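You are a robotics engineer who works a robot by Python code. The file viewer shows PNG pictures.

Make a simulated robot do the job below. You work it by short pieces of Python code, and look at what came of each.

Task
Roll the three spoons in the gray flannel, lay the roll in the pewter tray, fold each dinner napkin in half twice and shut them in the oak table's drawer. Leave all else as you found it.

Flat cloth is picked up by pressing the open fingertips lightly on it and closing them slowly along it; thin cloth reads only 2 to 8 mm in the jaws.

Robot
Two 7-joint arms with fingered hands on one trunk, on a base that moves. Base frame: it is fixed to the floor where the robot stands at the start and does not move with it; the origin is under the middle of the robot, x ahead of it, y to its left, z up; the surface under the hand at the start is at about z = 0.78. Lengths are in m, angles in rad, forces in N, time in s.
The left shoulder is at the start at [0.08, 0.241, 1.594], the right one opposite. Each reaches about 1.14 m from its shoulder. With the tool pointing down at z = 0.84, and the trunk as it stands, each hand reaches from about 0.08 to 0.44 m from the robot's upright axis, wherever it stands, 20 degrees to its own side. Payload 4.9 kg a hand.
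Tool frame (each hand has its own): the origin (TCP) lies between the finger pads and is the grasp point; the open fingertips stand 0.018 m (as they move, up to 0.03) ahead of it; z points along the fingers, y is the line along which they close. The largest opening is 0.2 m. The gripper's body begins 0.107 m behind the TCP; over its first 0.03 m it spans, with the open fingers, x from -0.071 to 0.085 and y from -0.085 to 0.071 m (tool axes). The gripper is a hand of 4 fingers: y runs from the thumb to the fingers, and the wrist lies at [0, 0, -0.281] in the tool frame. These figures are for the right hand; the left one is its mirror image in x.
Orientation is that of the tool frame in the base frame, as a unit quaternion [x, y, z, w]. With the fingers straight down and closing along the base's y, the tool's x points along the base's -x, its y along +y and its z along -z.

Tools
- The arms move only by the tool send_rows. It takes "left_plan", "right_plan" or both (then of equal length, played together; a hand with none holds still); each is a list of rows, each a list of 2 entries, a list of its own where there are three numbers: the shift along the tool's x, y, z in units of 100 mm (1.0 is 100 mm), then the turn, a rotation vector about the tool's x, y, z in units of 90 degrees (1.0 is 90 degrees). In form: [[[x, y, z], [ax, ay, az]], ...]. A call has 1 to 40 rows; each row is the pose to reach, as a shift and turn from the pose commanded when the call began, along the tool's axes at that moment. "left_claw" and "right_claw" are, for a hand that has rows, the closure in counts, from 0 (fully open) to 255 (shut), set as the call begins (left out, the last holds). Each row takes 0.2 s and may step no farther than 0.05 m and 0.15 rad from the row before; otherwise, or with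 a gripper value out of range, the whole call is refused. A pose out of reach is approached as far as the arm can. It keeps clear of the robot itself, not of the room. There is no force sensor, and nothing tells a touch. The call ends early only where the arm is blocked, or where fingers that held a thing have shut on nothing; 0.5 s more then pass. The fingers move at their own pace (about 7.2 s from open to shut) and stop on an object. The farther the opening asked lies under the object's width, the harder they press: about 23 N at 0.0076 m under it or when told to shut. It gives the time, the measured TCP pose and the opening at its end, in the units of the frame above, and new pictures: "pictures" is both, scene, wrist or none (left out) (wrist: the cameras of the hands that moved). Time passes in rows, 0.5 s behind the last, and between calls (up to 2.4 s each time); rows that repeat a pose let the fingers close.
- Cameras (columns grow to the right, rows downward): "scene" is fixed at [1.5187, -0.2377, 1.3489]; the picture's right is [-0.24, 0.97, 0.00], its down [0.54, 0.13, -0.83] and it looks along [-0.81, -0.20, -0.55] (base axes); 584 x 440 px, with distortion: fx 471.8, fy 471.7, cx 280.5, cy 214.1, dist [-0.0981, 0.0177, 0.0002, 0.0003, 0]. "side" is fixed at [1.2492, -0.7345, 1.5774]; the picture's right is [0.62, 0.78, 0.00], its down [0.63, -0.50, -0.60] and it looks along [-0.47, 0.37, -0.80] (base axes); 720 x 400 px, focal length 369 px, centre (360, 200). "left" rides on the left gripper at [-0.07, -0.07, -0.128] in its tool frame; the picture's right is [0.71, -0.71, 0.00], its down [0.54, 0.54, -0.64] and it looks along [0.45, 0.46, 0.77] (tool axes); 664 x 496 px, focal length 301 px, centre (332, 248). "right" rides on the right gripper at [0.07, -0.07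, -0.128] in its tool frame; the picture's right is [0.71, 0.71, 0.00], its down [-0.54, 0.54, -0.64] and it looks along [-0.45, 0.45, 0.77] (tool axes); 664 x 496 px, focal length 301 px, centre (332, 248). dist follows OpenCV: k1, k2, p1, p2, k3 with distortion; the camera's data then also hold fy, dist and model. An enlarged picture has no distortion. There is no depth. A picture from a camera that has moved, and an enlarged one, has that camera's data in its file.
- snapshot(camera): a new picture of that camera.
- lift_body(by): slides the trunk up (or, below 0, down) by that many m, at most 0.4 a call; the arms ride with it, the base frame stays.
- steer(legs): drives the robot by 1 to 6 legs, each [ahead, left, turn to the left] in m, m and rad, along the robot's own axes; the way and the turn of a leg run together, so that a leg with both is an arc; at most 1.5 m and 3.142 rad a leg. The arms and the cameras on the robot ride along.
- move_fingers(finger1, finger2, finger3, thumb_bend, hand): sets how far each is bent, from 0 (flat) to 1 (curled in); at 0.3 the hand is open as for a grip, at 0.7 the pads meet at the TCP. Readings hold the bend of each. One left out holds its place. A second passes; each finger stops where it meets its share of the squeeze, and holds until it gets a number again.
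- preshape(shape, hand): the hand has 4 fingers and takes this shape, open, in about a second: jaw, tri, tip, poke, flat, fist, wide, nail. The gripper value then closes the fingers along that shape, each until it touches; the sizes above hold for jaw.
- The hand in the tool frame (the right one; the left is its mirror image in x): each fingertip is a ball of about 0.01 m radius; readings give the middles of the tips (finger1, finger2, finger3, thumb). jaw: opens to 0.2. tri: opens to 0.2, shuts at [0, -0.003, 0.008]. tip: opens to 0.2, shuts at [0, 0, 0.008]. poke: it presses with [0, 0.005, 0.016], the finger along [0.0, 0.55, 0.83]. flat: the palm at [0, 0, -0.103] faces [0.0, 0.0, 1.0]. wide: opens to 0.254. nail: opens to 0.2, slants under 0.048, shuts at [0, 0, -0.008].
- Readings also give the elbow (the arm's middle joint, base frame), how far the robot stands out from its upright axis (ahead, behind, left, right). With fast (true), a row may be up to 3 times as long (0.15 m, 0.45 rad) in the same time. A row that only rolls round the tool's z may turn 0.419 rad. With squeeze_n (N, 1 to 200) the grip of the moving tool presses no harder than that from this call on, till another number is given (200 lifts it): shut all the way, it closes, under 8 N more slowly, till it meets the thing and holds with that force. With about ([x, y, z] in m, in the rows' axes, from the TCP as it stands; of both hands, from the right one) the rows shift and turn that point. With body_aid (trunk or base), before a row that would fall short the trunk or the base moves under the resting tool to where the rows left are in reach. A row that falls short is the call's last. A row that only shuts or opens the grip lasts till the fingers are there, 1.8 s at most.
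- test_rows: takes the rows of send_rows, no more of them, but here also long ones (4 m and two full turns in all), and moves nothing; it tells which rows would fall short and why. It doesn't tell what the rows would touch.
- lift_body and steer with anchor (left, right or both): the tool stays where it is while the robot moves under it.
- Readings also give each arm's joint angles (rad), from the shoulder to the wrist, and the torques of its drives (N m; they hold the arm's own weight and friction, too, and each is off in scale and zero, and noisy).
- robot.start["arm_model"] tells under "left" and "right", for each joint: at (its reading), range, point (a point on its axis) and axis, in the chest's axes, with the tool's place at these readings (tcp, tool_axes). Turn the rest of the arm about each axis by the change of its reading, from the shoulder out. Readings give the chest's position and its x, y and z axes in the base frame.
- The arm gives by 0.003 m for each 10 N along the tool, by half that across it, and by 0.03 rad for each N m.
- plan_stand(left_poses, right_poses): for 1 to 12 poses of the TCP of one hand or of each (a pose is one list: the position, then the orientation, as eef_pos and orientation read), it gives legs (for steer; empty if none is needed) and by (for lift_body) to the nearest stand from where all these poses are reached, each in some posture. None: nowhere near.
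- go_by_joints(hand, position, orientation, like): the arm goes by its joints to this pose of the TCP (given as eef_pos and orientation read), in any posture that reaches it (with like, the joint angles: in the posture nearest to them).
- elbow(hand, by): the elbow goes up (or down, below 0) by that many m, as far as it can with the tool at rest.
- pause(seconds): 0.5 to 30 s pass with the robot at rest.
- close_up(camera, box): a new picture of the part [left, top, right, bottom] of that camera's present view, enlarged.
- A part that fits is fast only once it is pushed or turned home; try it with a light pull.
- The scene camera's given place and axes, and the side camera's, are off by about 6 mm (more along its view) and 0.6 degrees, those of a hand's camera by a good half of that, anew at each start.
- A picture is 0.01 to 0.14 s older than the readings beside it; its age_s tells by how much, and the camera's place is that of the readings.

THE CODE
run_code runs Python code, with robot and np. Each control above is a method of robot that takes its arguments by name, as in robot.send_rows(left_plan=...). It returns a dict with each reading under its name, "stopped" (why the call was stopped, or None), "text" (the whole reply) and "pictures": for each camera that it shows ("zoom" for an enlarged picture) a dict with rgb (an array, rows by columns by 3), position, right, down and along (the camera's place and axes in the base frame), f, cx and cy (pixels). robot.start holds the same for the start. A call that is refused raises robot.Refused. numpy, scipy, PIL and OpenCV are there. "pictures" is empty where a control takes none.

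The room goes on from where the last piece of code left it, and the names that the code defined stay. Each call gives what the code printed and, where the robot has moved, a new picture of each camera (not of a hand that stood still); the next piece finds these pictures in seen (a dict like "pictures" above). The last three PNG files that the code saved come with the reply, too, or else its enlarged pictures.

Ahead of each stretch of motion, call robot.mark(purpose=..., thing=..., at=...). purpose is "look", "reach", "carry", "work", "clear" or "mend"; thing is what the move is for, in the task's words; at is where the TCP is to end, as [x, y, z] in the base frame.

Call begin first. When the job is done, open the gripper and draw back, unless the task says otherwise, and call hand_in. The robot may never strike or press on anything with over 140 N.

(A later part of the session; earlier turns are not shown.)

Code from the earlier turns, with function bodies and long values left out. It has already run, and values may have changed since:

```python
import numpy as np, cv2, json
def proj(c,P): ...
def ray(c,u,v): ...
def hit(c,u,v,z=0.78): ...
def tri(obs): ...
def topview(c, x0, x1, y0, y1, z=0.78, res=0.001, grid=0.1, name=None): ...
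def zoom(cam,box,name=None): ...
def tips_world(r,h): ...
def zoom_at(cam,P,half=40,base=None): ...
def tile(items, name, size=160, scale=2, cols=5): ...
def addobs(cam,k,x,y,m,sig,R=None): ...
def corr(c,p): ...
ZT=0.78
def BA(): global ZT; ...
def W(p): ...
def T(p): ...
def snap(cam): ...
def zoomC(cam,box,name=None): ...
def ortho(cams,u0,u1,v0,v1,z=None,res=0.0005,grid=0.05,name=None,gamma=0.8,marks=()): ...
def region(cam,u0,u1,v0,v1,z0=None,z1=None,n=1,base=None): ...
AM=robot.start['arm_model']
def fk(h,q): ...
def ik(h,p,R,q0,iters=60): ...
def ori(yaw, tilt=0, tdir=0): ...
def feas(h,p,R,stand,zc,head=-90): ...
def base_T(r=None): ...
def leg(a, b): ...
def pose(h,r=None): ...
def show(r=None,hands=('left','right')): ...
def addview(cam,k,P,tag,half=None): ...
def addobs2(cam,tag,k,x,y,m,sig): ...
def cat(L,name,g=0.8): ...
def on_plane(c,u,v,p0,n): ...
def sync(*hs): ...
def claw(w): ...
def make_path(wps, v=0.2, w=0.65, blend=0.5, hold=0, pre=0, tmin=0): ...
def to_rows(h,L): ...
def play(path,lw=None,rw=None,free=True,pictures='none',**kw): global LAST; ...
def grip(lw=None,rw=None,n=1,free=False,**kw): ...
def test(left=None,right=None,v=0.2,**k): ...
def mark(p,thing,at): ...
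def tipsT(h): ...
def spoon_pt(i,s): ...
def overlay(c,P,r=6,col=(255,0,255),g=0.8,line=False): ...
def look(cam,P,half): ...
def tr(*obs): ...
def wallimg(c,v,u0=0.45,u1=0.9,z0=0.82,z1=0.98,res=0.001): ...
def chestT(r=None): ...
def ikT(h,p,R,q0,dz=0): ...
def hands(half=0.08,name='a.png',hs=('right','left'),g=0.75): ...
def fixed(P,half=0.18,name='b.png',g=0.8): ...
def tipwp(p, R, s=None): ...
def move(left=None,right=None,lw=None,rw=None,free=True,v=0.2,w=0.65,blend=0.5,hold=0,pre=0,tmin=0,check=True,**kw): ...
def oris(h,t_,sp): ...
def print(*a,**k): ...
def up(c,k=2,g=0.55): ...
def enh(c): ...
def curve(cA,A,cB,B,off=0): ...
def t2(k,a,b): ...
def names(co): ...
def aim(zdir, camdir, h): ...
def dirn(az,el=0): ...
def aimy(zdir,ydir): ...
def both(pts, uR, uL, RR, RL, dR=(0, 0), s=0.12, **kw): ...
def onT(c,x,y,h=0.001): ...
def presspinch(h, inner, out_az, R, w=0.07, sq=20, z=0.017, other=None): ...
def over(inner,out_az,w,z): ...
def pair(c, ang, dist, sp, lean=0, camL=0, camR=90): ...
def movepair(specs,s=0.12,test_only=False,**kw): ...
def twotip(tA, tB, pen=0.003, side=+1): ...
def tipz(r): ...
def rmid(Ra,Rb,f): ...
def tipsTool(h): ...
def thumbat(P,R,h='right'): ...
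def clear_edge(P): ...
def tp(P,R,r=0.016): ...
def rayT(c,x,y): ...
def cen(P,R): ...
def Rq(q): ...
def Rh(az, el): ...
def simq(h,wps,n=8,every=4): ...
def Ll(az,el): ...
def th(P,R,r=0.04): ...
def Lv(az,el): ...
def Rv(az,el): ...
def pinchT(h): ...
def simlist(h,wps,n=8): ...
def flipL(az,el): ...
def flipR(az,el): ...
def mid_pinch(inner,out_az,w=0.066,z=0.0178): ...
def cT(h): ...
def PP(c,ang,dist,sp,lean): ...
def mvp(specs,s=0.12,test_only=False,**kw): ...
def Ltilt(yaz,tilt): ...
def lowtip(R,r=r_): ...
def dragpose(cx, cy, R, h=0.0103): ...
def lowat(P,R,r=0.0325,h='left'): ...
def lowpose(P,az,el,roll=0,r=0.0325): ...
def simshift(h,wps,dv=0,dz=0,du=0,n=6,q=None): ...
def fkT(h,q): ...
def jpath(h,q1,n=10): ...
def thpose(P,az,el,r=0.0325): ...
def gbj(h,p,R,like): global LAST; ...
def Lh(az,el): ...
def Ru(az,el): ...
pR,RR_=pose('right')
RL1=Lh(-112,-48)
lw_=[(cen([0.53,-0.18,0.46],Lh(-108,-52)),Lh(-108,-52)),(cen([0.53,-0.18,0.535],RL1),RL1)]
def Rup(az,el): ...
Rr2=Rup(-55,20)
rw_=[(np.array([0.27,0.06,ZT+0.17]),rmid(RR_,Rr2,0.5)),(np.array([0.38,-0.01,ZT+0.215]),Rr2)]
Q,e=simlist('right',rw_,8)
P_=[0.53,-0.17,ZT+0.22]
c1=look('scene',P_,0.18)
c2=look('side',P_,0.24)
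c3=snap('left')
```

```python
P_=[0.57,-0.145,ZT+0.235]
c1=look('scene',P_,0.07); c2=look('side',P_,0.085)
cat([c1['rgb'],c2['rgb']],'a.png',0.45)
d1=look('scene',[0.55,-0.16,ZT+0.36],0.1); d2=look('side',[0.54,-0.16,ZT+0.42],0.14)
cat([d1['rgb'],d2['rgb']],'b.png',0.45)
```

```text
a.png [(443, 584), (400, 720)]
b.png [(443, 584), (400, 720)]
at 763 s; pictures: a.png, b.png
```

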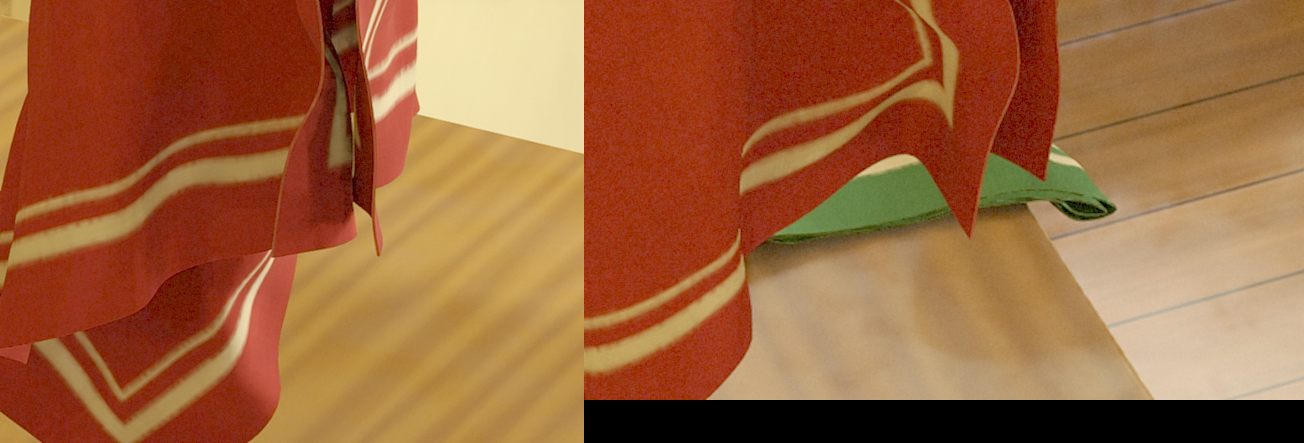

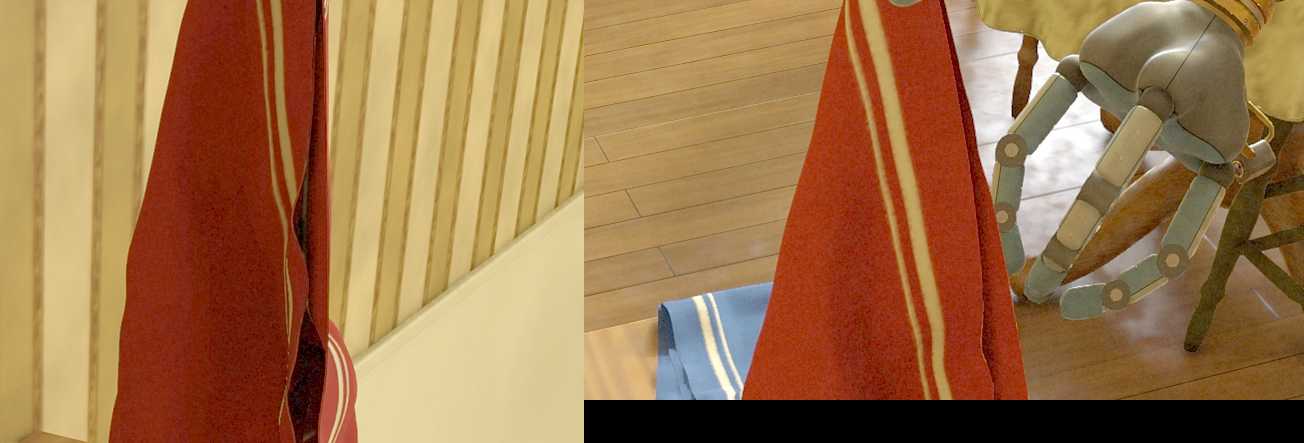

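```python
X1=tr((c1,272,257),(c2,971-584,238)); X2=tr((c1,380,256),(c2,1045-584,180))
tr((c1,283,178),(c2,951-584,125))
print('X2 side hem'); curve(c1,[(375,215),(376,150),(366,80),(357,10)],c2,[(1046,175),(1054,130),(1057,70),(1056,0)],584)
print('X1 side hem'); curve(c1,[(278,200),(292,150),(320,80),(321,10)],c2,[(972,230),(985,170),(1005,110),(1020,60),(1010,0)],584)
print(pinchT('left'))
```

```text
[ 0.583  -0.143   0.2325] err 0.5
[ 0.5734 -0.1194  0.2349] err 0.4
[ 0.5693 -0.145   0.2512] err 5.0
X2 side hem
(375, 215) [ 0.5761 -0.1209  0.2461] 0.1
(376, 150) [ 0.5766 -0.1219  0.263 ] 0.1
(366, 80) [ 0.5791 -0.1251  0.2807] 0.0
(357, 10) [ 0.5807 -0.1282  0.2976] 0.0
X1 side hem
(278, 200) [ 0.5835 -0.1426  0.2476] 0.1
(292, 150) [ 0.5826 -0.1406  0.2607] 0.0
(320, 80) [ 0.5802 -0.1359  0.2787] 0.1
(321, 10) [ 0.5794 -0.1377  0.295 ] 0.1
[ 0.52948362 -0.18189548  0.53921558]
at 763 s; pictures: none, as the robot has not moved
```

```python
Rr3=aimy(dirn(-76,33),dirn(112,0)); print(np.round(Rr3,2))
pR,RR_=pose('right')
best=None
for a in (-70,-76,-82):
    Rm=rmid(RR_,aimy(dirn(a,-8),[0,0,1]),0.9)
    rw_=[(np.array([0.33,0.02,ZT+0.17]),Rm),(th([0.50,-0.06,0.19],Rr3),Rr3),(th([0.585,-0.10,0.195],Rr3),Rr3,0.1)]
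    Q,e=simlist('right',rw_,8); print(a,round(e,4)); print(np.round(Q[7::8],2))
    r=test(right=rw_)
```

```text
[[ 0.91 -0.37  0.2 ]
 [ 0.37  0.45 -0.81]
 [ 0.21  0.81  0.54]]
-70 0.0005
[[ 0.11 -0.66 -0.3   2.17  0.74 -0.28 -1.  ]
 [-0.73 -0.09 -0.12  1.4   0.59  1.02 -0.46]
 [-0.78  0.12 -0.17  1.18  0.68  1.07 -0.53]]
TEST 20 every row is in reach
right fingertips at the last pose, as now bent (base frame): [[0.894, -0.236, 1.012], [0.863, -0.223, 1.027], [0.843, -0.239, 1.001], [0.874, -0.252, 0.985]]
-76 0.0005
[[ 0.22 -0.69 -0.4   2.16  0.6  -0.21 -0.92]
 [-0.47 -0.1  -0.35  1.4   0.55  1.   -0.44]
 [-0.56  0.13 -0.43  1.18  0.74  1.1  -0.55]]
TEST 20 every row is in reach
right fingertips at the last pose, as now bent (base frame): [[0.894, -0.236, 1.012], [0.863, -0.223, 1.027], [0.843, -0.239, 1.001], [0.874, -0.252, 0.985]]
-82 0.0003
[[ 0.35 -0.74 -0.5   2.14  0.48 -0.14 -0.87]
 [-0.25 -0.11 -0.53  1.4   0.51  0.99 -0.41]
 [-0.38  0.15 -0.66  1.18  0.79  1.12 -0.58]]
TEST 20 every row is in reach
right fingertips at the last pose, as now bent (base frame): [[0.894, -0.236, 1.012], [0.863, -0.223, 1.027], [0.843, -0.239, 1.001], [0.874, -0.252, 0.985]]
at 763 s; pictures: scene, side
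```

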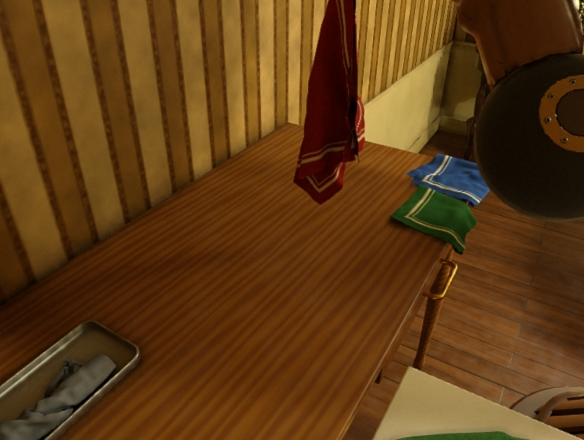

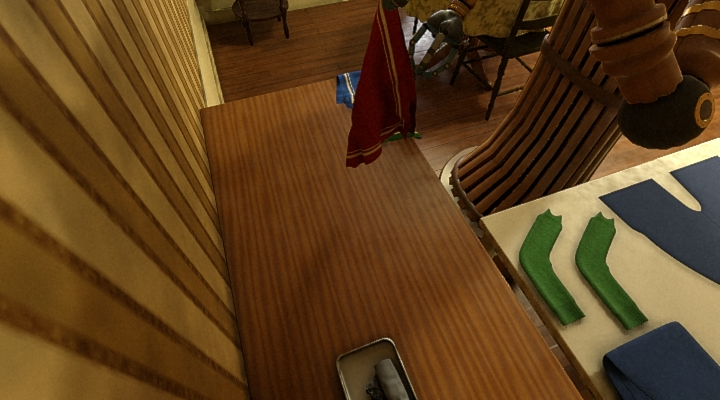

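```python
show()
print(rw_)
```

```text
t 762.5 stopped None base [ 0.366  0.522 -1.567] chest z 1.4379
left [ 0.5323 -0.1749  1.3205] y [-0.28 -0.69  0.67] z [-0.25 -0.62 -0.74] w 0.045 fingers q [ 0.72  1.   -0.86  2.24  0.88 -1.86  0.53] elb [0.84 0.13 1.22]
right [0.1986 0.0963 0.8927] y [ 0.68 -0.36  0.64] z [ 0.27 -0.68 -0.68] w 0.0316 jaw q [ 0.1  -0.72 -0.03  2.41  0.39 -0.97 -1.08] elb [0.15 0.7  1.07]
[(array([0.33      , 0.02      , 0.94919145]), array([[ 0.98118715,  0.08740145,  0.17214169],
       [ 0.18553423, -0.18037596, -0.96594077],
       [-0.0533744 ,  0.97970684, -0.19319853]])), (array([ 0.48357612, -0.03543982,  0.99731713]), array([[ 0.90659851, -0.37001846,  0.20289277],
       [ 0.36628958,  0.45125282, -0.81375847],
       [ 0.20954972,  0.81206972,  0.54463904]])), (array([ 0.56857612, -0.07543982,  1.00231713]), array([[ 0.90659851, -0.37001846,  0.20289277],
       [ 0.36628958,  0.45125282, -0.81375847],
       [ 0.20954972,  0.81206972,  0.54463904]]), 0.1)]
at 763 s; pictures: none, as the robot has not moved
```

```python
a=look('scene',(0.57,-0.13,ZT+0.33),0.25); b=look('side',(0.57,-0.13,ZT+0.33),0.25)
cat([a['rgb'],b['rgb']],'a.png',0.8)
s1=snap('scene'); s2=snap('side'); cat([s1['rgb'],s2['rgb']],'b.png',0.8)
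l=snap('left'); r=snap('right'); cat([l['rgb'],r['rgb']],'c.png',0.8)
print(tipsT('left'),tipsT('right'))
```

```text
a.png [(443, 584), (400, 720)]
b.png [(440, 584), (400, 720)]
c.png [(496, 664), (496, 664)]
[[ 0.47417469 -0.15727869  1.31459178]
 [ 0.5261527  -0.19011166  1.32275896]
 [ 0.58970744 -0.20527933  1.31642282]
 [ 0.53281454 -0.17367929  1.3140551 ]] [[0.21852323 0.10764159 0.87840987]
 [0.21835672 0.08223279 0.90380112]
 [0.18295196 0.07459665 0.89703262]
 [0.18337733 0.10046174 0.87099734]]
at 763 s; pictures: a.png, b.png, c.png
```

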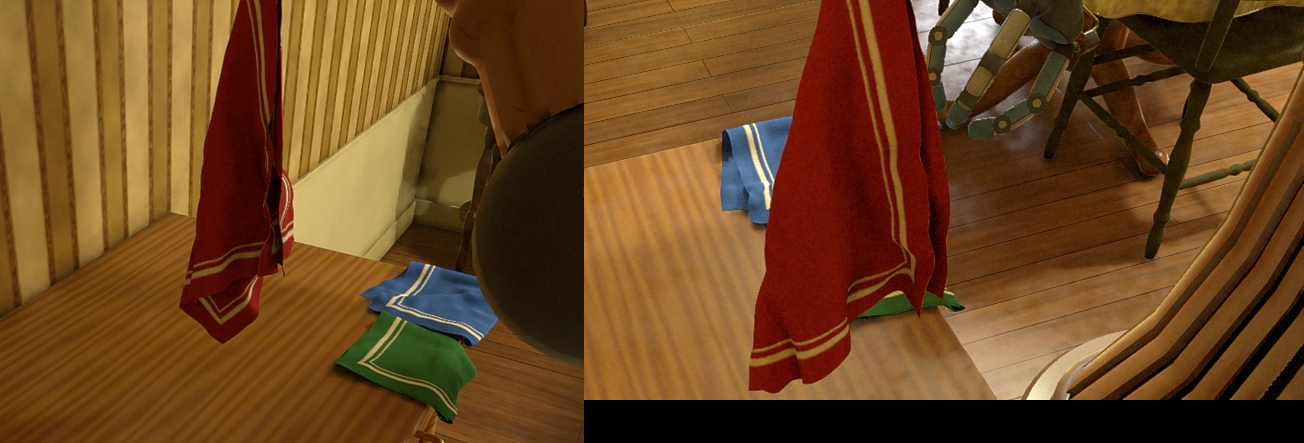

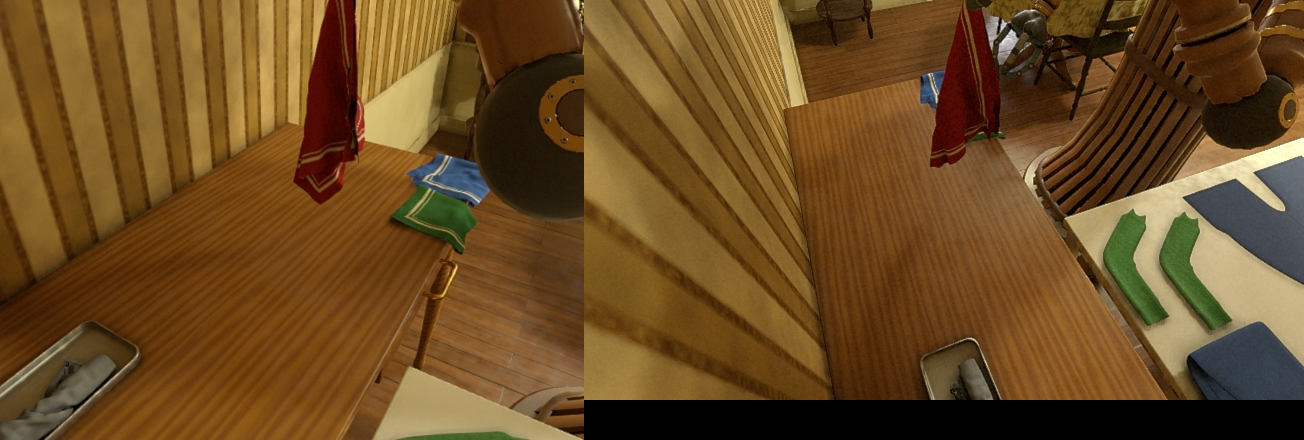

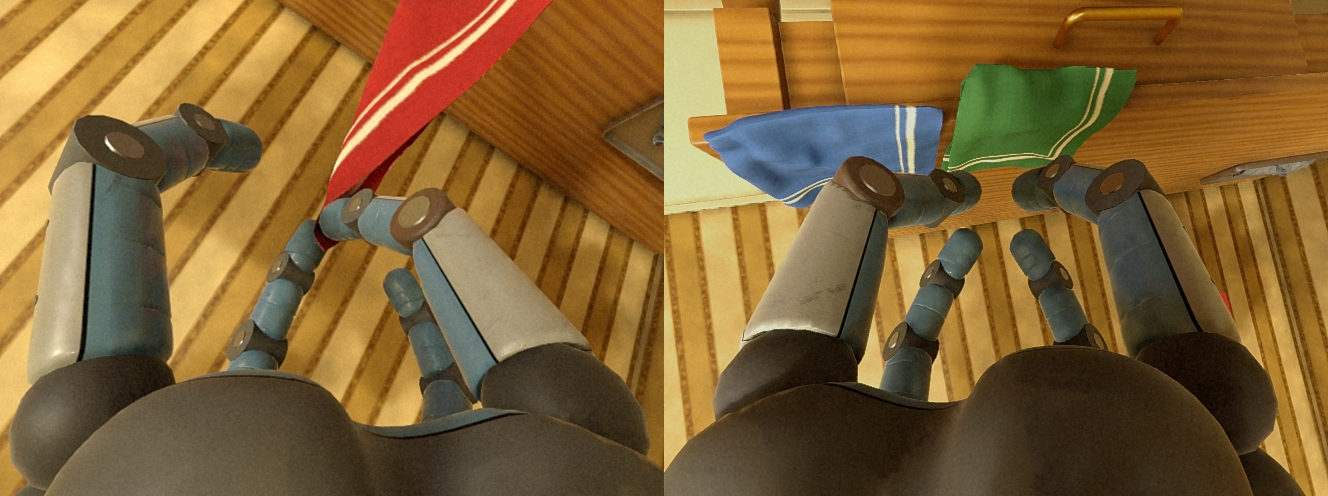

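```python
Rr3=rw_[-1][1]
Q,e=simlist('right',rw_); print(np.round(Q[[0,7,15,23]],2),e)
mark('reach','red dinner napkin',rw_[-1][0])
move(right=rw_,rw=0.06,v=0.18)
show(); print(tipsT('right'))
a=look('scene',(0.575,-0.12,ZT+0.235),0.09); b=look('side',(0.575,-0.12,ZT+0.235),0.09); r=snap('right')
cat([a['rgb'],b['rgb']],'a.png',0.7); cat([r['rgb']],'b.png',0.7)
```

```text
[[ 0.13 -0.72 -0.07  2.39  0.4  -0.88 -1.04]
 [ 0.35 -0.74 -0.5   2.14  0.48 -0.14 -0.87]
 [-0.25 -0.11 -0.53  1.4   0.51  0.99 -0.41]
 [-0.38  0.15 -0.66  1.18  0.79  1.12 -0.58]] 0.0003386337690413404
rows 20 err mm/deg {'right': ([0.5, 0.4, -0.9], np.float64(0.3))} w {'right': 0.0601}
t 771.9 stopped None base [ 0.366  0.522 -1.567] chest z 1.4388
left [ 0.5323 -0.1755  1.3203] y [-0.28 -0.69  0.67] z [-0.25 -0.62 -0.74] w 0.045 fingers q [ 0.72  1.   -0.86  2.24  0.88 -1.86  0.53] elb [0.84 0.13 1.22]
right [ 0.5691 -0.075   1.0014] y [-0.37  0.45  0.81] z [ 0.21 -0.81  0.55] w 0.0601 jaw q [-0.83  0.11 -0.11  1.19 -2.47 -1.08  2.61] elb [0.2  0.38 1.  ]
[[ 0.6068475  -0.06667035  1.01389621]
 [ 0.55562234 -0.06313428  1.03830051]
 [ 0.53456411 -0.09638704  0.99776145]
 [ 0.5857085  -0.09950679  0.97345798]]
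a.png [(443, 584), (400, 720)]
b.png [(496, 664)]
at 772 s; pictures: scene, right, side, a.png, b.png
```

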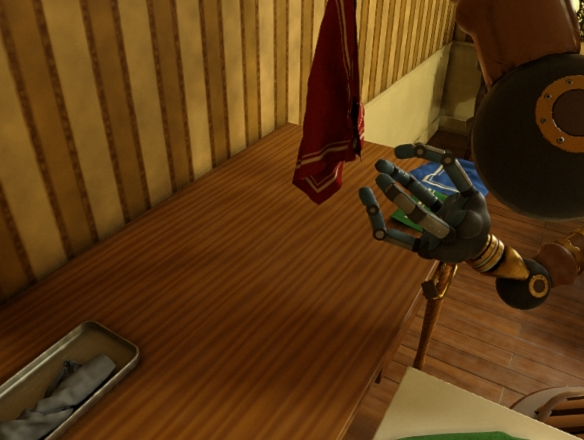

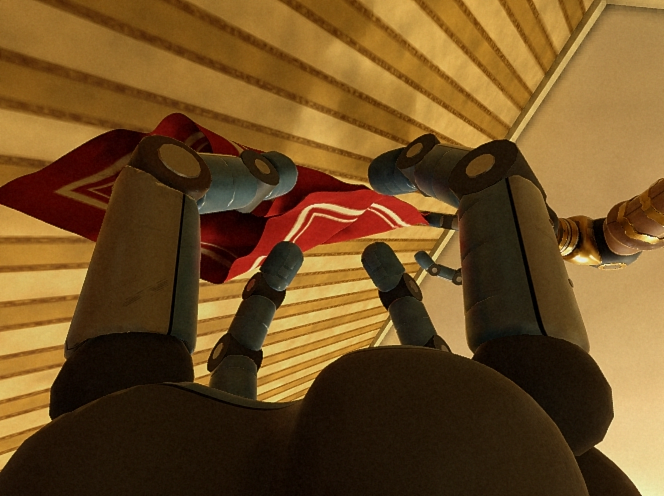

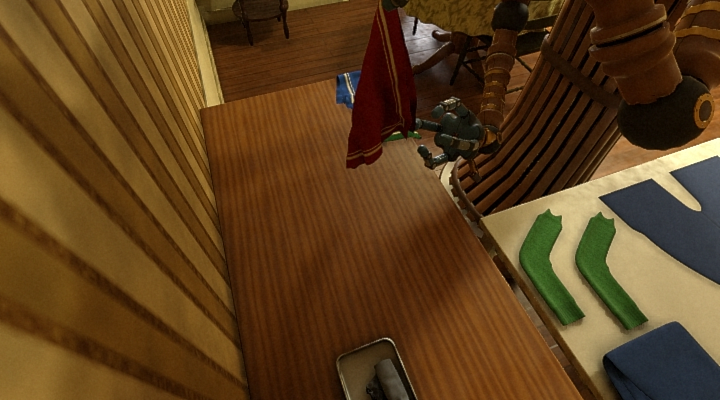

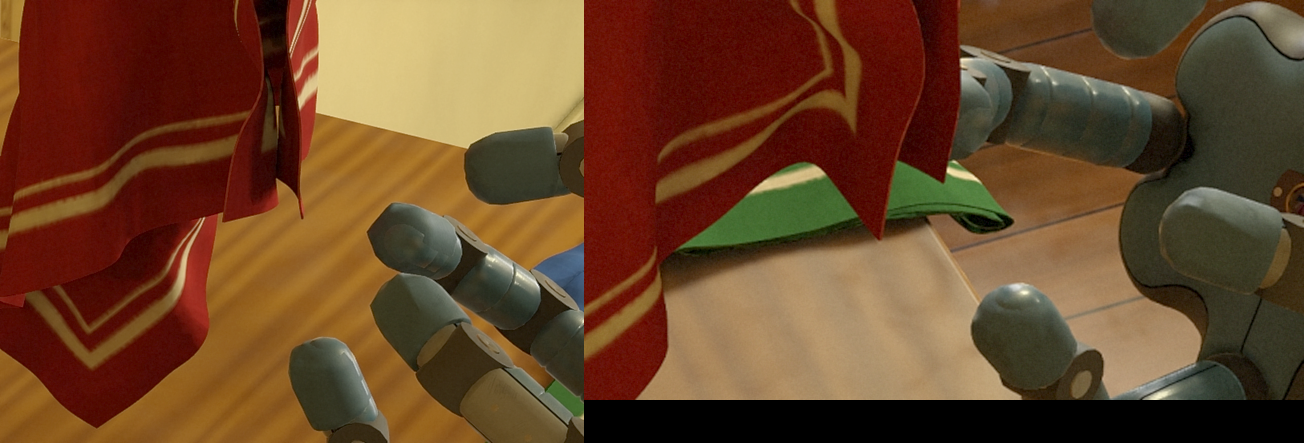

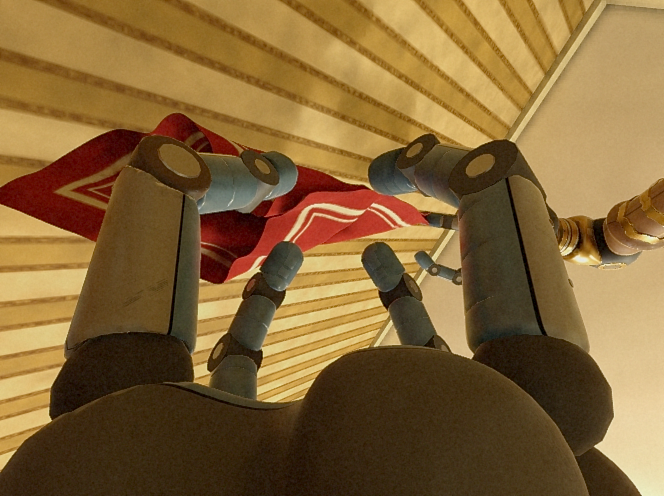

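```python
r2=zoomC('right',[220,130,440,295]); cat([r2['rgb']],'a.png',0.6)
print(tr((a,302,219),(b,945-584,183)), tr((a,224,221),(b,881-584,240)))
for P in [(0.573,-0.119,ZT+0.235),(0.583,-0.143,ZT+0.2325)]: print(proj(r2,W(P)))
am=robot.start['arm_model']['right']; print([ (np.round(j['range'],2)) for j in (am['joints'] if 'joints' in am else am) ] if True else '')
```

```text
a.png [(496, 664)]
[ 0.5698 -0.1177  0.2349] err 0.4
[ 0.5802 -0.1397  0.2325] err 0.2
[ 0.56979702 -0.11772998  1.01407756] [ 0.580205   -0.13970158  1.01173741]
[271.72106558 180.68524623]
[222.53902716  91.47489851]
Traceback (most recent call last):
  File "code268", line 4, in <module>
    am=robot.start['arm_model']['right']; print([ (np.round(j['range'],2)) for j in (am['joints'] if 'joints' in am else am) ] if True else '')
                                                            ~^^^^^^^^^
TypeError: string indices must be integers, not 'str'
at 772 s; pictures: a.png
```

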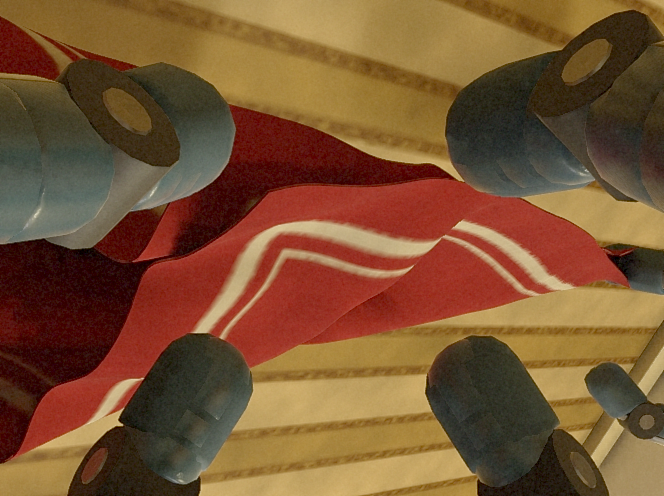

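```python
print(tr((a,302,219),(b,945-584,183),(r2,277,187)))
print(curve(a,[(302,219),(300,190),(297,150),(291,110),(286,70),(285,40),(291,2)],r2,[(277,187),(310,184),(350,185),(400,182),(450,180),(480,190)]))
print(curve(r2,[(277,187),(262,198),(245,220),(200,250),(145,265)],a,[(302,219),(296,200),(288,186),(278,180),(277,150),(275,110)]))
print(robot.start['arm_model']['right'].keys() if hasattr(robot.start['arm_model']['right'],'keys') else '')
print(AM['right'] if isinstance(AM,dict) else AM)
```

```text
[ 0.5715 -0.1178  0.236 ] err 1.0
[ 0.5714863  -0.1178424   1.01521599]
(302, 219) [ 0.5728 -0.1168  0.2361] 0.0
(300, 190) [ 0.5742 -0.1179  0.2464] 0.0
(297, 150) [ 0.5741 -0.1203  0.2593] 0.1
(291, 110) [ 0.5746 -0.1233  0.2721] 0.0
(286, 70) [ 0.5752 -0.1259  0.2848] 0.1
(285, 40) [ 0.5764 -0.1266  0.2947] 0.0
(291, 2) [ 0.5771 -0.1256  0.3071] 0.0
[[ 0.57283534 -0.11678867  1.01526929]
 [ 0.57415225 -0.11787523  1.02558043]
 [ 0.57409521 -0.12030502  1.03845751]
 [ 0.5746189  -0.12326813  1.0512963 ]
 [ 0.57519671 -0.12591112  1.06395676]
 [ 0.57643555 -0.12656483  1.07391989]
 [ 0.57711582 -0.12556148  1.08632363]]
(277, 187) [ 0.5682 -0.1274  0.2446] 0.0
(262, 198) [ 0.5645 -0.1285  0.2425] 0.0
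(245, 220) [ 0.556  -0.1337  0.2445] 0.0
(200, 250) [ 0.5443 -0.1385  0.2385] 0.0
(145, 265) [ 0.5367 -0.1415  0.2276] 0.9
[[ 0.56823932 -0.12740886  1.02379911]
 [ 0.56451196 -0.1285402   1.02172355]
 [ 0.55598896 -0.13367455  1.02368738]
 [ 0.54433342 -0.13847214  1.01773728]
 [ 0.53669693 -0.14153652  1.00681173]]
dict_keys(['at', 'range', 'point', 'axis', 'slides', 'tcp', 'tool_axes'])
{'at': [-0.65188, 0.60266, 1.59279, 1.87082, -0.61994, -1.80327, -2.67908], 'range': [[-1.8675, 1.8675], [-1.15192, 2.16421], [-2.56563, 2.56563], [0.03491, 2.56563], [-2.86234, 2.86234], [-2.00713, 2.00713], [-3.00197, 3.00197]], 'point': [[0.0738, -0.2401, 0.1108], [0.0742, -0.2402, 0.0005], [0.135, -0.1941, -0.1098], [0.3015, -0.1199, -0.3676], [0.3837, -0.2313, -0.3694], [0.5049, -0.4759, -0.3039], [0.5053, -0.4759, -0.3739]], 'axis': [[0.0037, -0.0005, -1.0], [0.6067, -0.795, 0.0026], [0.4536, 0.3435, -0.8224], [-0.666, -0.4825, -0.5689], [0.4317, -0.8713, 0.2336], [-0.8955, -0.445, -0.0049], [0.0059, -0.0008, -1.0]], 'slides': [False, False, False, False, False, False, False], 'tcp': [0.5066, -0.4761, -0.5846], 'tool_axes': [[-1.0, 0.0013, -0.0059], [0.0013, 1.0, -0.0008], [0.0059, -0.0008, -1.0]]}
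at 772 s; pictures: none, as the robot has not moved
```

```python
mark('reach','red dinner napkin',th([0.567,-0.132,0.247],Rr3,0.009))
LAST=robot.move_fingers(thumb_bend=0.71,hand='right'); sync()
move(right=[(th([0.574,-0.128,0.208],Rr3,0.009),Rr3),(th([0.572,-0.130,0.230],Rr3,0.009),Rr3,0.04),(th([0.567,-0.132,0.247],Rr3,0.009),Rr3,0.03)],v=0.06)
show(); print(tipsT('right')-[0,0,ZT])
a=look('scene',(0.575,-0.12,ZT+0.25),0.07); b=look('side',(0.575,-0.12,ZT+0.25),0.07); r2=zoomC('right',[220,130,440,295])
cat([a['rgb'],b['rgb']],'a.png',0.7); cat([r2['rgb']],'b.png',0.6)
```

```text
rows 12 err mm/deg {'right': ([0.5, -0.1, 0.3], np.float64(0.2))} w {'right': 0.0257}
t 776.1 stopped None base [ 0.366  0.522 -1.567] chest z 1.4388
left [ 0.5324 -0.1756  1.3202] y [-0.28 -0.69  0.67] z [-0.25 -0.62 -0.74] w 0.045 fingers q [ 0.72  1.   -0.86  2.24  0.88 -1.86  0.53] elb [0.84 0.13 1.22]
right [ 0.5625 -0.1216  1.0294] y [-0.37  0.45  0.81] z [ 0.2  -0.82  0.54] w 0.0257 fingers q [-0.76  0.15 -0.1   1.22 -2.5  -0.98  2.64] elb [0.2  0.37 1.  ]
[[ 0.6002286  -0.11333453  0.26301032]
 [ 0.54883454 -0.10979692  0.28705663]
 [ 0.52800923 -0.1428527   0.24623713]
 [ 0.56640115 -0.13052095  0.24857769]]
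a.png [(443, 584), (400, 720)]
b.png [(496, 664)]
at 777 s; pictures: scene, right, side, a.png, b.png
```

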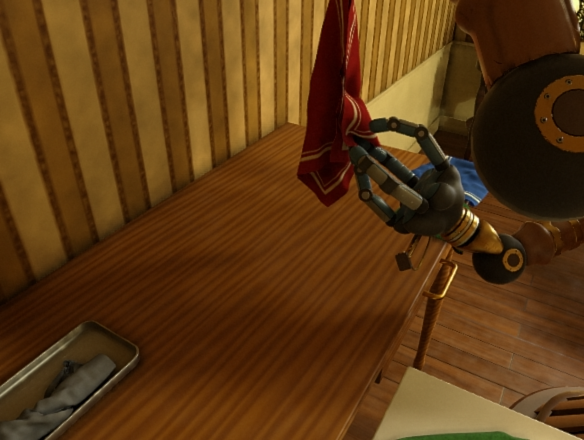

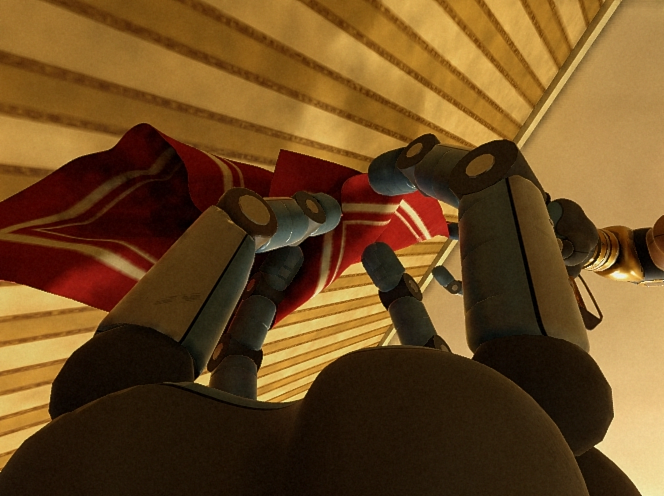

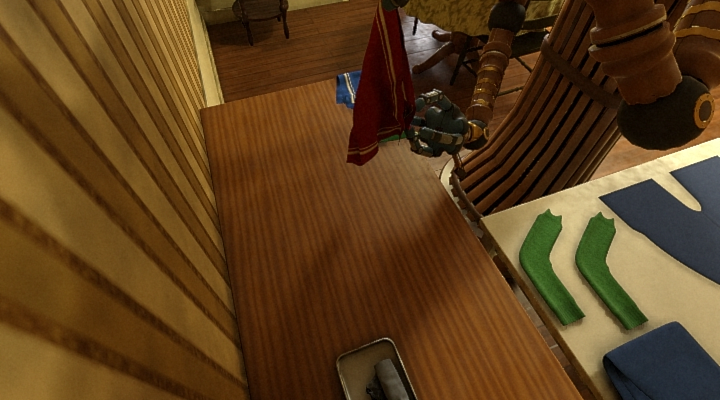

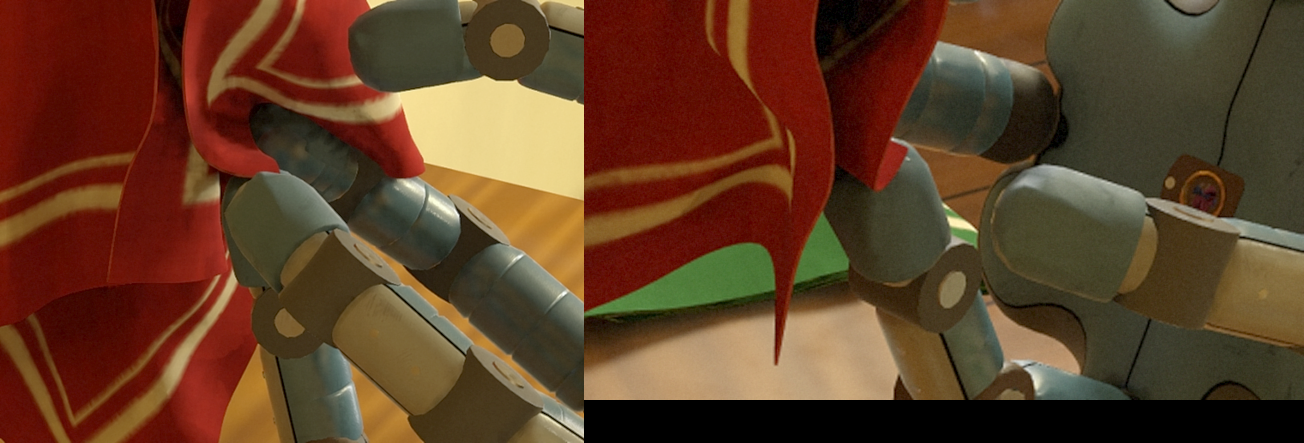

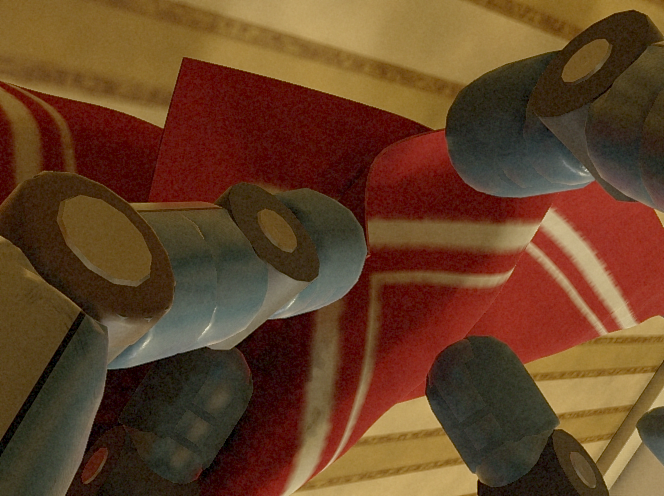

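```python
a=look('scene',(0.57,-0.125,ZT+0.262),0.045); b=look('side',(0.57,-0.125,ZT+0.262),0.045); r2=zoomC('right',[285,160,395,242])
cat([a['rgb'],b['rgb']],'a.png',0.6); cat([r2['rgb']],'b.png',0.5)
p=pose('right'); c0=p[0]+p[1][:,2]*0.008; print(c0-[0,0,ZT])
for c in (a,b,r2): print(proj(c,W(c0)),proj(c,W(tipsT('right')[3])))
```

```text
a.png [(443, 584), (400, 720)]
b.png [(496, 664)]
[ 0.56412747 -0.12807536  0.25455595]
[287.3695741  249.48891028] [263.86407573 285.69701338]
[314.54768658 215.50574432] [300.3357241  264.01086951]
[282.3592779  376.93805979] [229.75514461 340.12273862]
at 778 s; pictures: a.png, b.png
```

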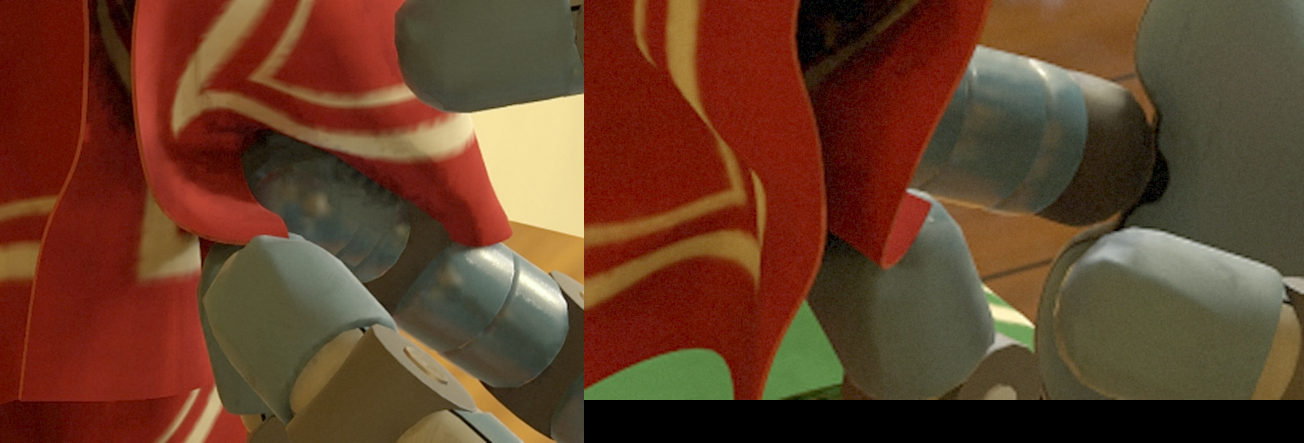

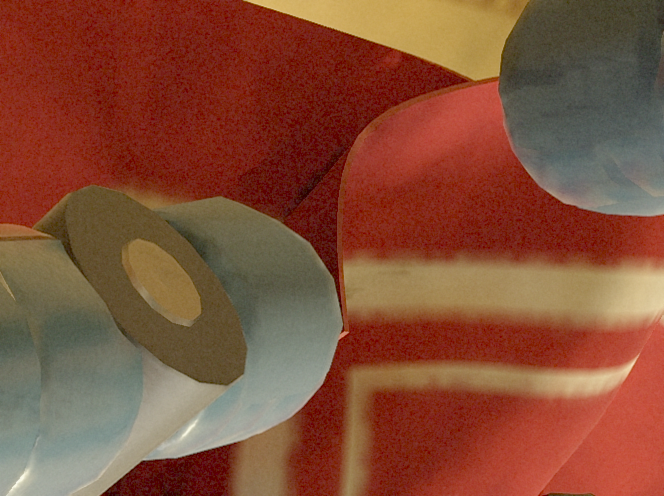

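```python
Rr4=aimy(dirn(-104,30),dirn(100,0)); print(np.round(Rr4,2))
wp=[(th([0.572,-0.127,0.222],Rr3,0.009),Rr3),(th([0.598,-0.122,0.222],Rr4,0.009),Rr4)]
Q,e=simlist('right',wp); print(np.round(Q[[0,7,15]],2),e)
test(right=wp,v=0.06)
mark('mend','red dinner napkin',wp[-1][0])
move(right=wp,v=0.06,hold=3)
show(); print(tipsT('right')-[0,0,ZT])
a=look('scene',(0.57,-0.125,ZT+0.25),0.07); b=look('side',(0.57,-0.125,ZT+0.25),0.07); r2=look('right',(0.56,-0.13,ZT+0.245),0.07)
cat([a['rgb'],b['rgb']],'a.png',0.7); cat([r2['rgb']],'b.png',0.6)
```

```text
[[ 0.81 -0.55 -0.21]
 [ 0.14  0.52 -0.84]
 [ 0.58  0.65  0.5 ]]
[[-0.76  0.16 -0.1   1.2  -2.5  -0.99  2.65]
 [-0.77  0.18 -0.11  1.11 -2.51 -1.05  2.68]
 [-1.    0.5  -0.05  0.66 -2.14 -1.55  2.8 ]] 0.0003684003893515913
TEST 9 every row is in reach
right fingertips at the last pose, as now bent (base frame): [[0.91, -0.282, 1.03], [0.863, -0.251, 1.033], [0.845, -0.273, 0.984], [0.881, -0.282, 1.002]]
rows 12 err mm/deg {'right': ([-0.1, 0.0, -0.2], np.float64(0.4))} w {'right': 0.0257}
t 780.0 stopped None base [ 0.366  0.522 -1.567] chest z 1.4388
left [ 0.5325 -0.1756  1.3203] y [-0.28 -0.69  0.67] z [-0.25 -0.62 -0.74] w 0.045 fingers q [ 0.72  1.   -0.86  2.24  0.88 -1.86  0.53] elb [0.84 0.13 1.22]
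right [ 0.5946 -0.1106  1.0028] y [-0.56  0.52  0.65] z [-0.2  -0.84  0.5 ] w 0.0257 fingers q [-1.    0.49 -0.07  0.68 -2.13 -1.54  2.79] elb [0.34 0.31 1.06]
[[ 0.62510513 -0.11120011  0.25047555]
 [ 0.57037717 -0.09608602  0.25339183]
 [ 0.56075902 -0.12341946  0.20488426]
 [ 0.5968341  -0.12017933  0.22276107]]
a.png [(443, 584), (400, 720)]
b.png [(496, 664)]
at 781 s; pictures: scene, right, side, a.png, b.png
```

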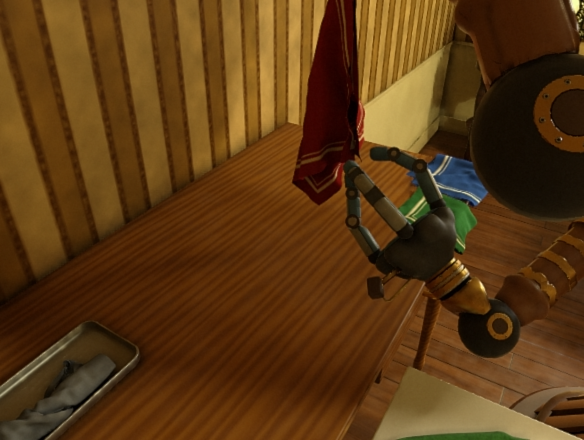

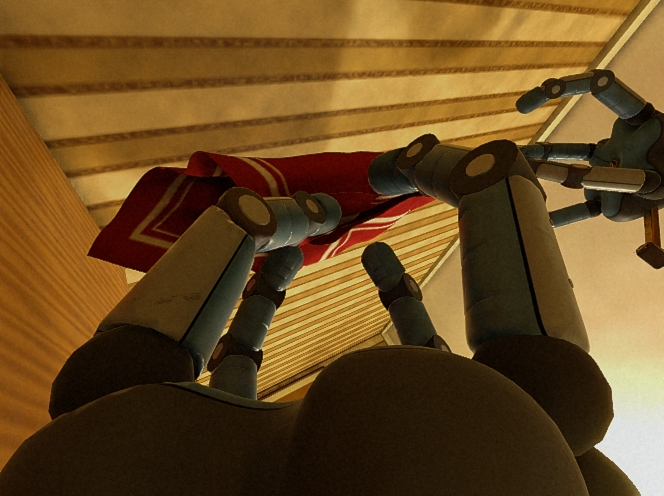

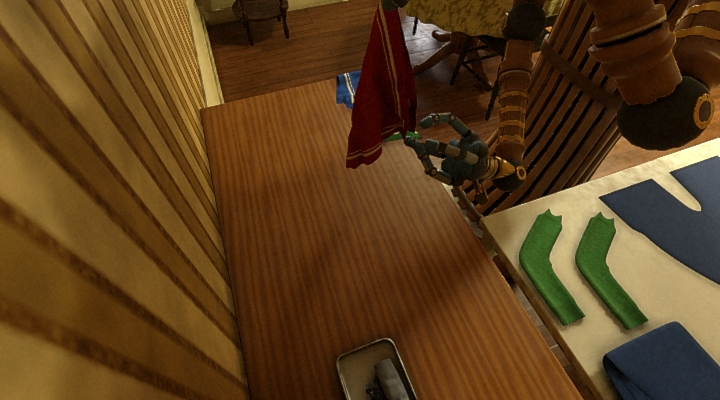

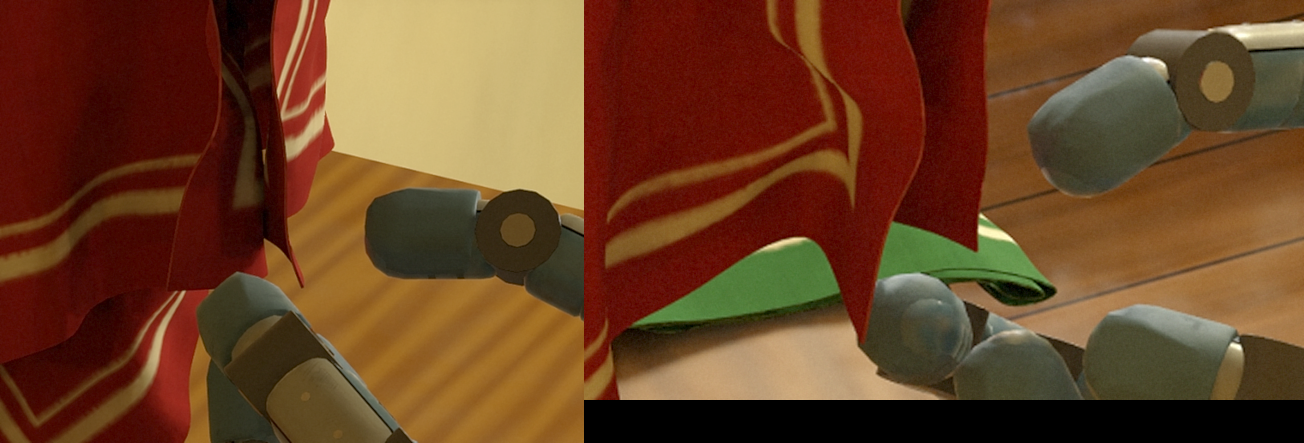

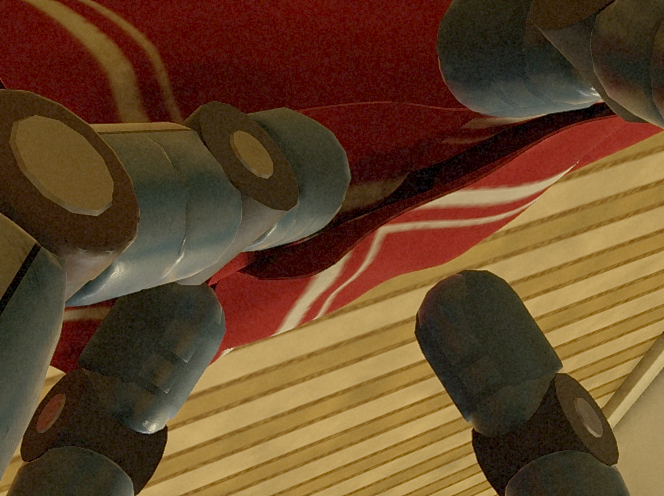

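```python
wp=[(th([0.600,-0.122,0.247],Rr4,0.008),Rr4),(th([0.580,-0.1285,0.250],Rr4,0.008),Rr4,0.04),(th([0.567,-0.1325,0.250],Rr4,0.008),Rr4,0.03)]
mark('reach','red dinner napkin',wp[-1][0])
move(right=wp,v=0.05,blend=0.3)
show(); print(tipsT('right')-[0,0,ZT])
a=look('scene',(0.57,-0.125,ZT+0.255),0.05); b=look('side',(0.57,-0.125,ZT+0.255),0.05); r2=zoomC('right',[250,140,430,275])
cat([a['rgb'],b['rgb']],'a.png',0.65); cat([r2['rgb']],'b.png',0.55)
p=pose('right'); c0=p[0]+p[1][:,2]*0.008; print(c0-[0,0,ZT])
for c in (a,b,r2): print(proj(c,W(c0)),proj(c,W(tipsT('right')[3])))
```

```text
rows 9 err mm/deg {'right': ([-0.3, -0.2, 0.7], np.float64(0.4))} w {'right': 0.0257}
t 782.7 stopped None base [ 0.366  0.522 -1.567] chest z 1.4388
left [ 0.5324 -0.1756  1.3203] y [-0.28 -0.69  0.67] z [-0.25 -0.62 -0.74] w 0.045 fingers q [ 0.72  1.   -0.86  2.24  0.88 -1.86  0.53] elb [0.84 0.13 1.22]
right [ 0.564  -0.1218  1.0311] y [-0.55  0.53  0.64] z [-0.21 -0.84  0.5 ] w 0.0257 fingers q [-0.94  0.38 -0.08  0.93 -2.14 -1.45  2.69] elb [0.29 0.32 1.04]
[[ 0.59437401 -0.12254791  0.27890101]
 [ 0.53974904 -0.10701441  0.28153024]
 [ 0.53012168 -0.13448861  0.23310409]
 [ 0.56614803 -0.13143836  0.25111209]]
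a.png [(443, 584), (400, 720)]
b.png [(496, 664)]
[ 0.56228618 -0.12850282  0.25594518]
[290.59428705 195.74128912] [263.41067815 225.34851432]
[316.7457515  161.20834296] [305.5420018  209.97424722]
[304.13012182 302.37494497] [272.20086068 279.92473009]
at 783 s; pictures: scene, right, side, a.png, b.png
```

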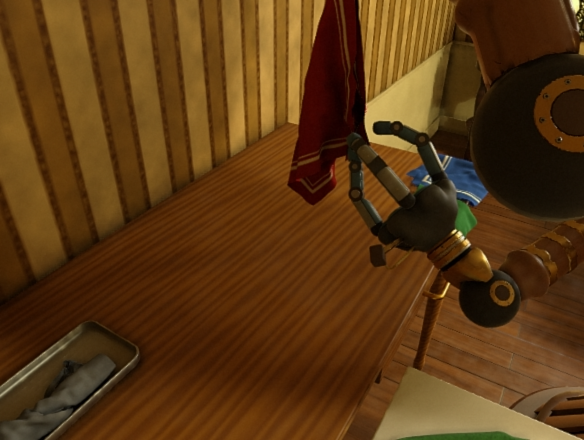

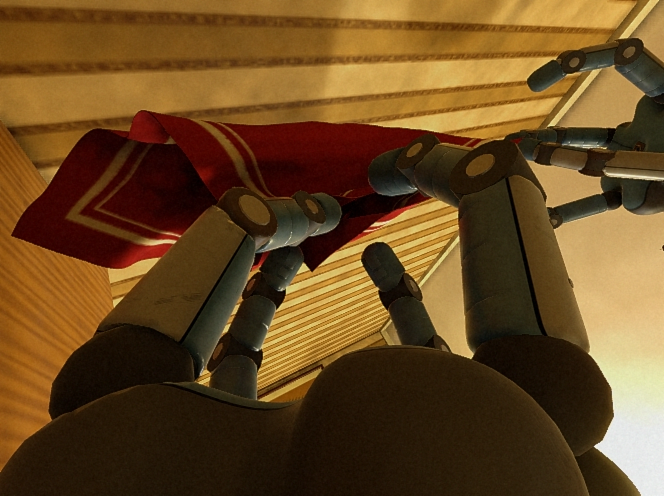

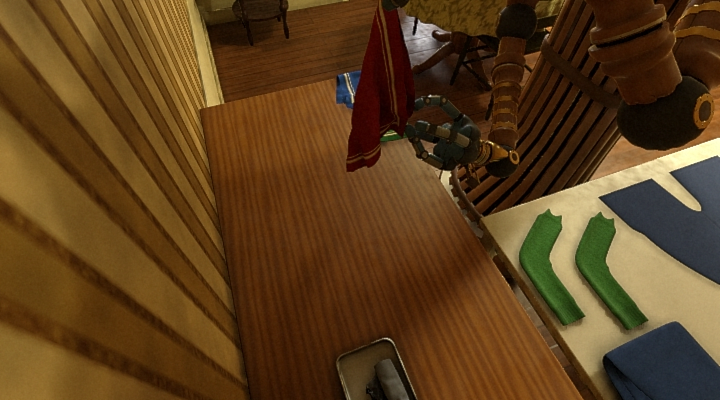

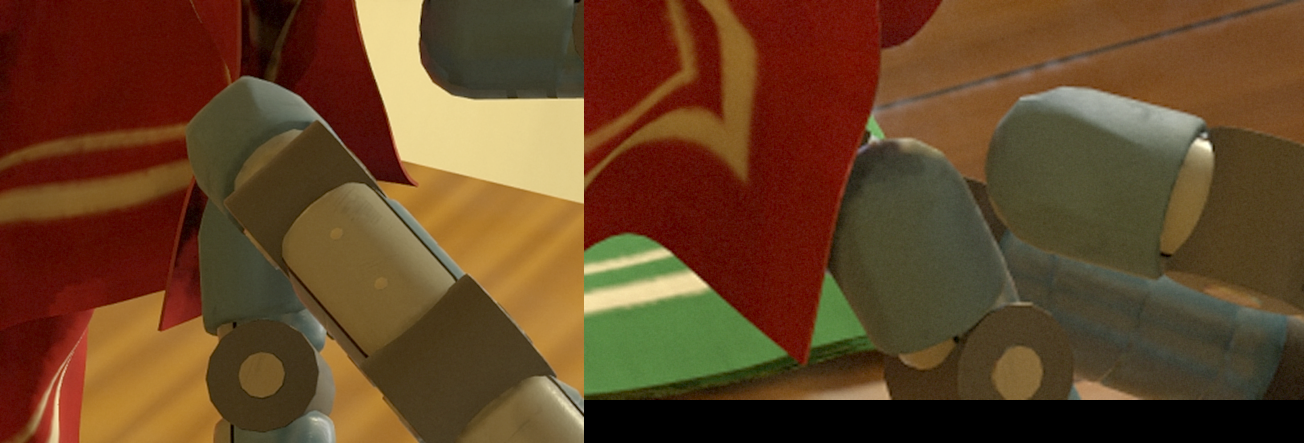

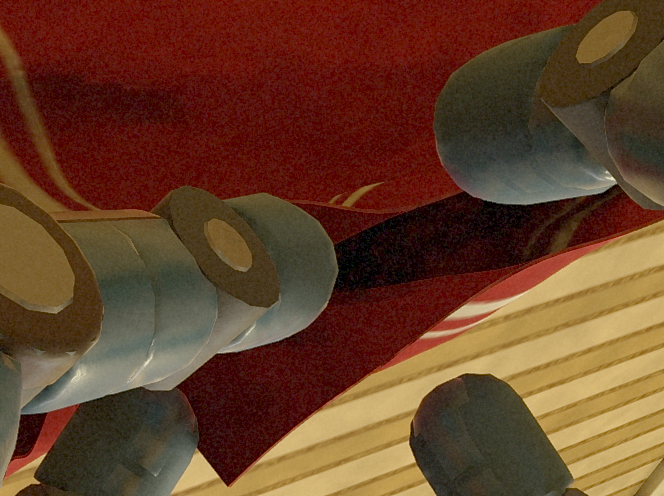

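```python
print(tr((a,416,185),(r2,228,487)))
_=curve(a,[(416,185),(400,160),(385,115),(370,70),(358,30)],r2,[(228,487),(270,448),(320,405),(380,365),(440,320),(490,283),(530,265),(600,243),(660,226)])
_=curve(a,[(416,185),(395,183),(380,180)],r2,[(228,487),(198,447),(170,400)])
a2=look('scene',(0.55,-0.125,ZT+0.27),0.12); b2=look('side',(0.55,-0.125,ZT+0.27),0.12)
cat([a2['rgb'],b2['rgb']],'a.png',0.6)
r3=zoomC('right',[150,130,450,355]); cat([r3['rgb']],'b.png',0.45)
```

```text
[ 0.5243 -0.1211  0.2448] err 1.0
[ 0.52431591 -0.12105044  1.02400007]
(416, 185) [ 0.5243 -0.1211  0.2448] 1.0
(400, 160) [ 0.5222 -0.1243  0.2482] 0.0
(385, 115) [ 0.5246 -0.1272  0.2573] 0.0
(370, 70) [ 0.5848 -0.1077  0.2924] 0.0
(358, 30) [ 0.5748 -0.1144  0.2943] 0.0
(416, 185) [ 0.5243 -0.1211  0.2448] 1.0
(395, 183) [ 0.5243 -0.1239  0.2446] 0.1
(380, 180) [ 0.524  -0.1271  0.2443] 0.0
a.png [(443, 584), (400, 720)]
b.png [(496, 664)]
at 784 s; pictures: a.png, b.png
```

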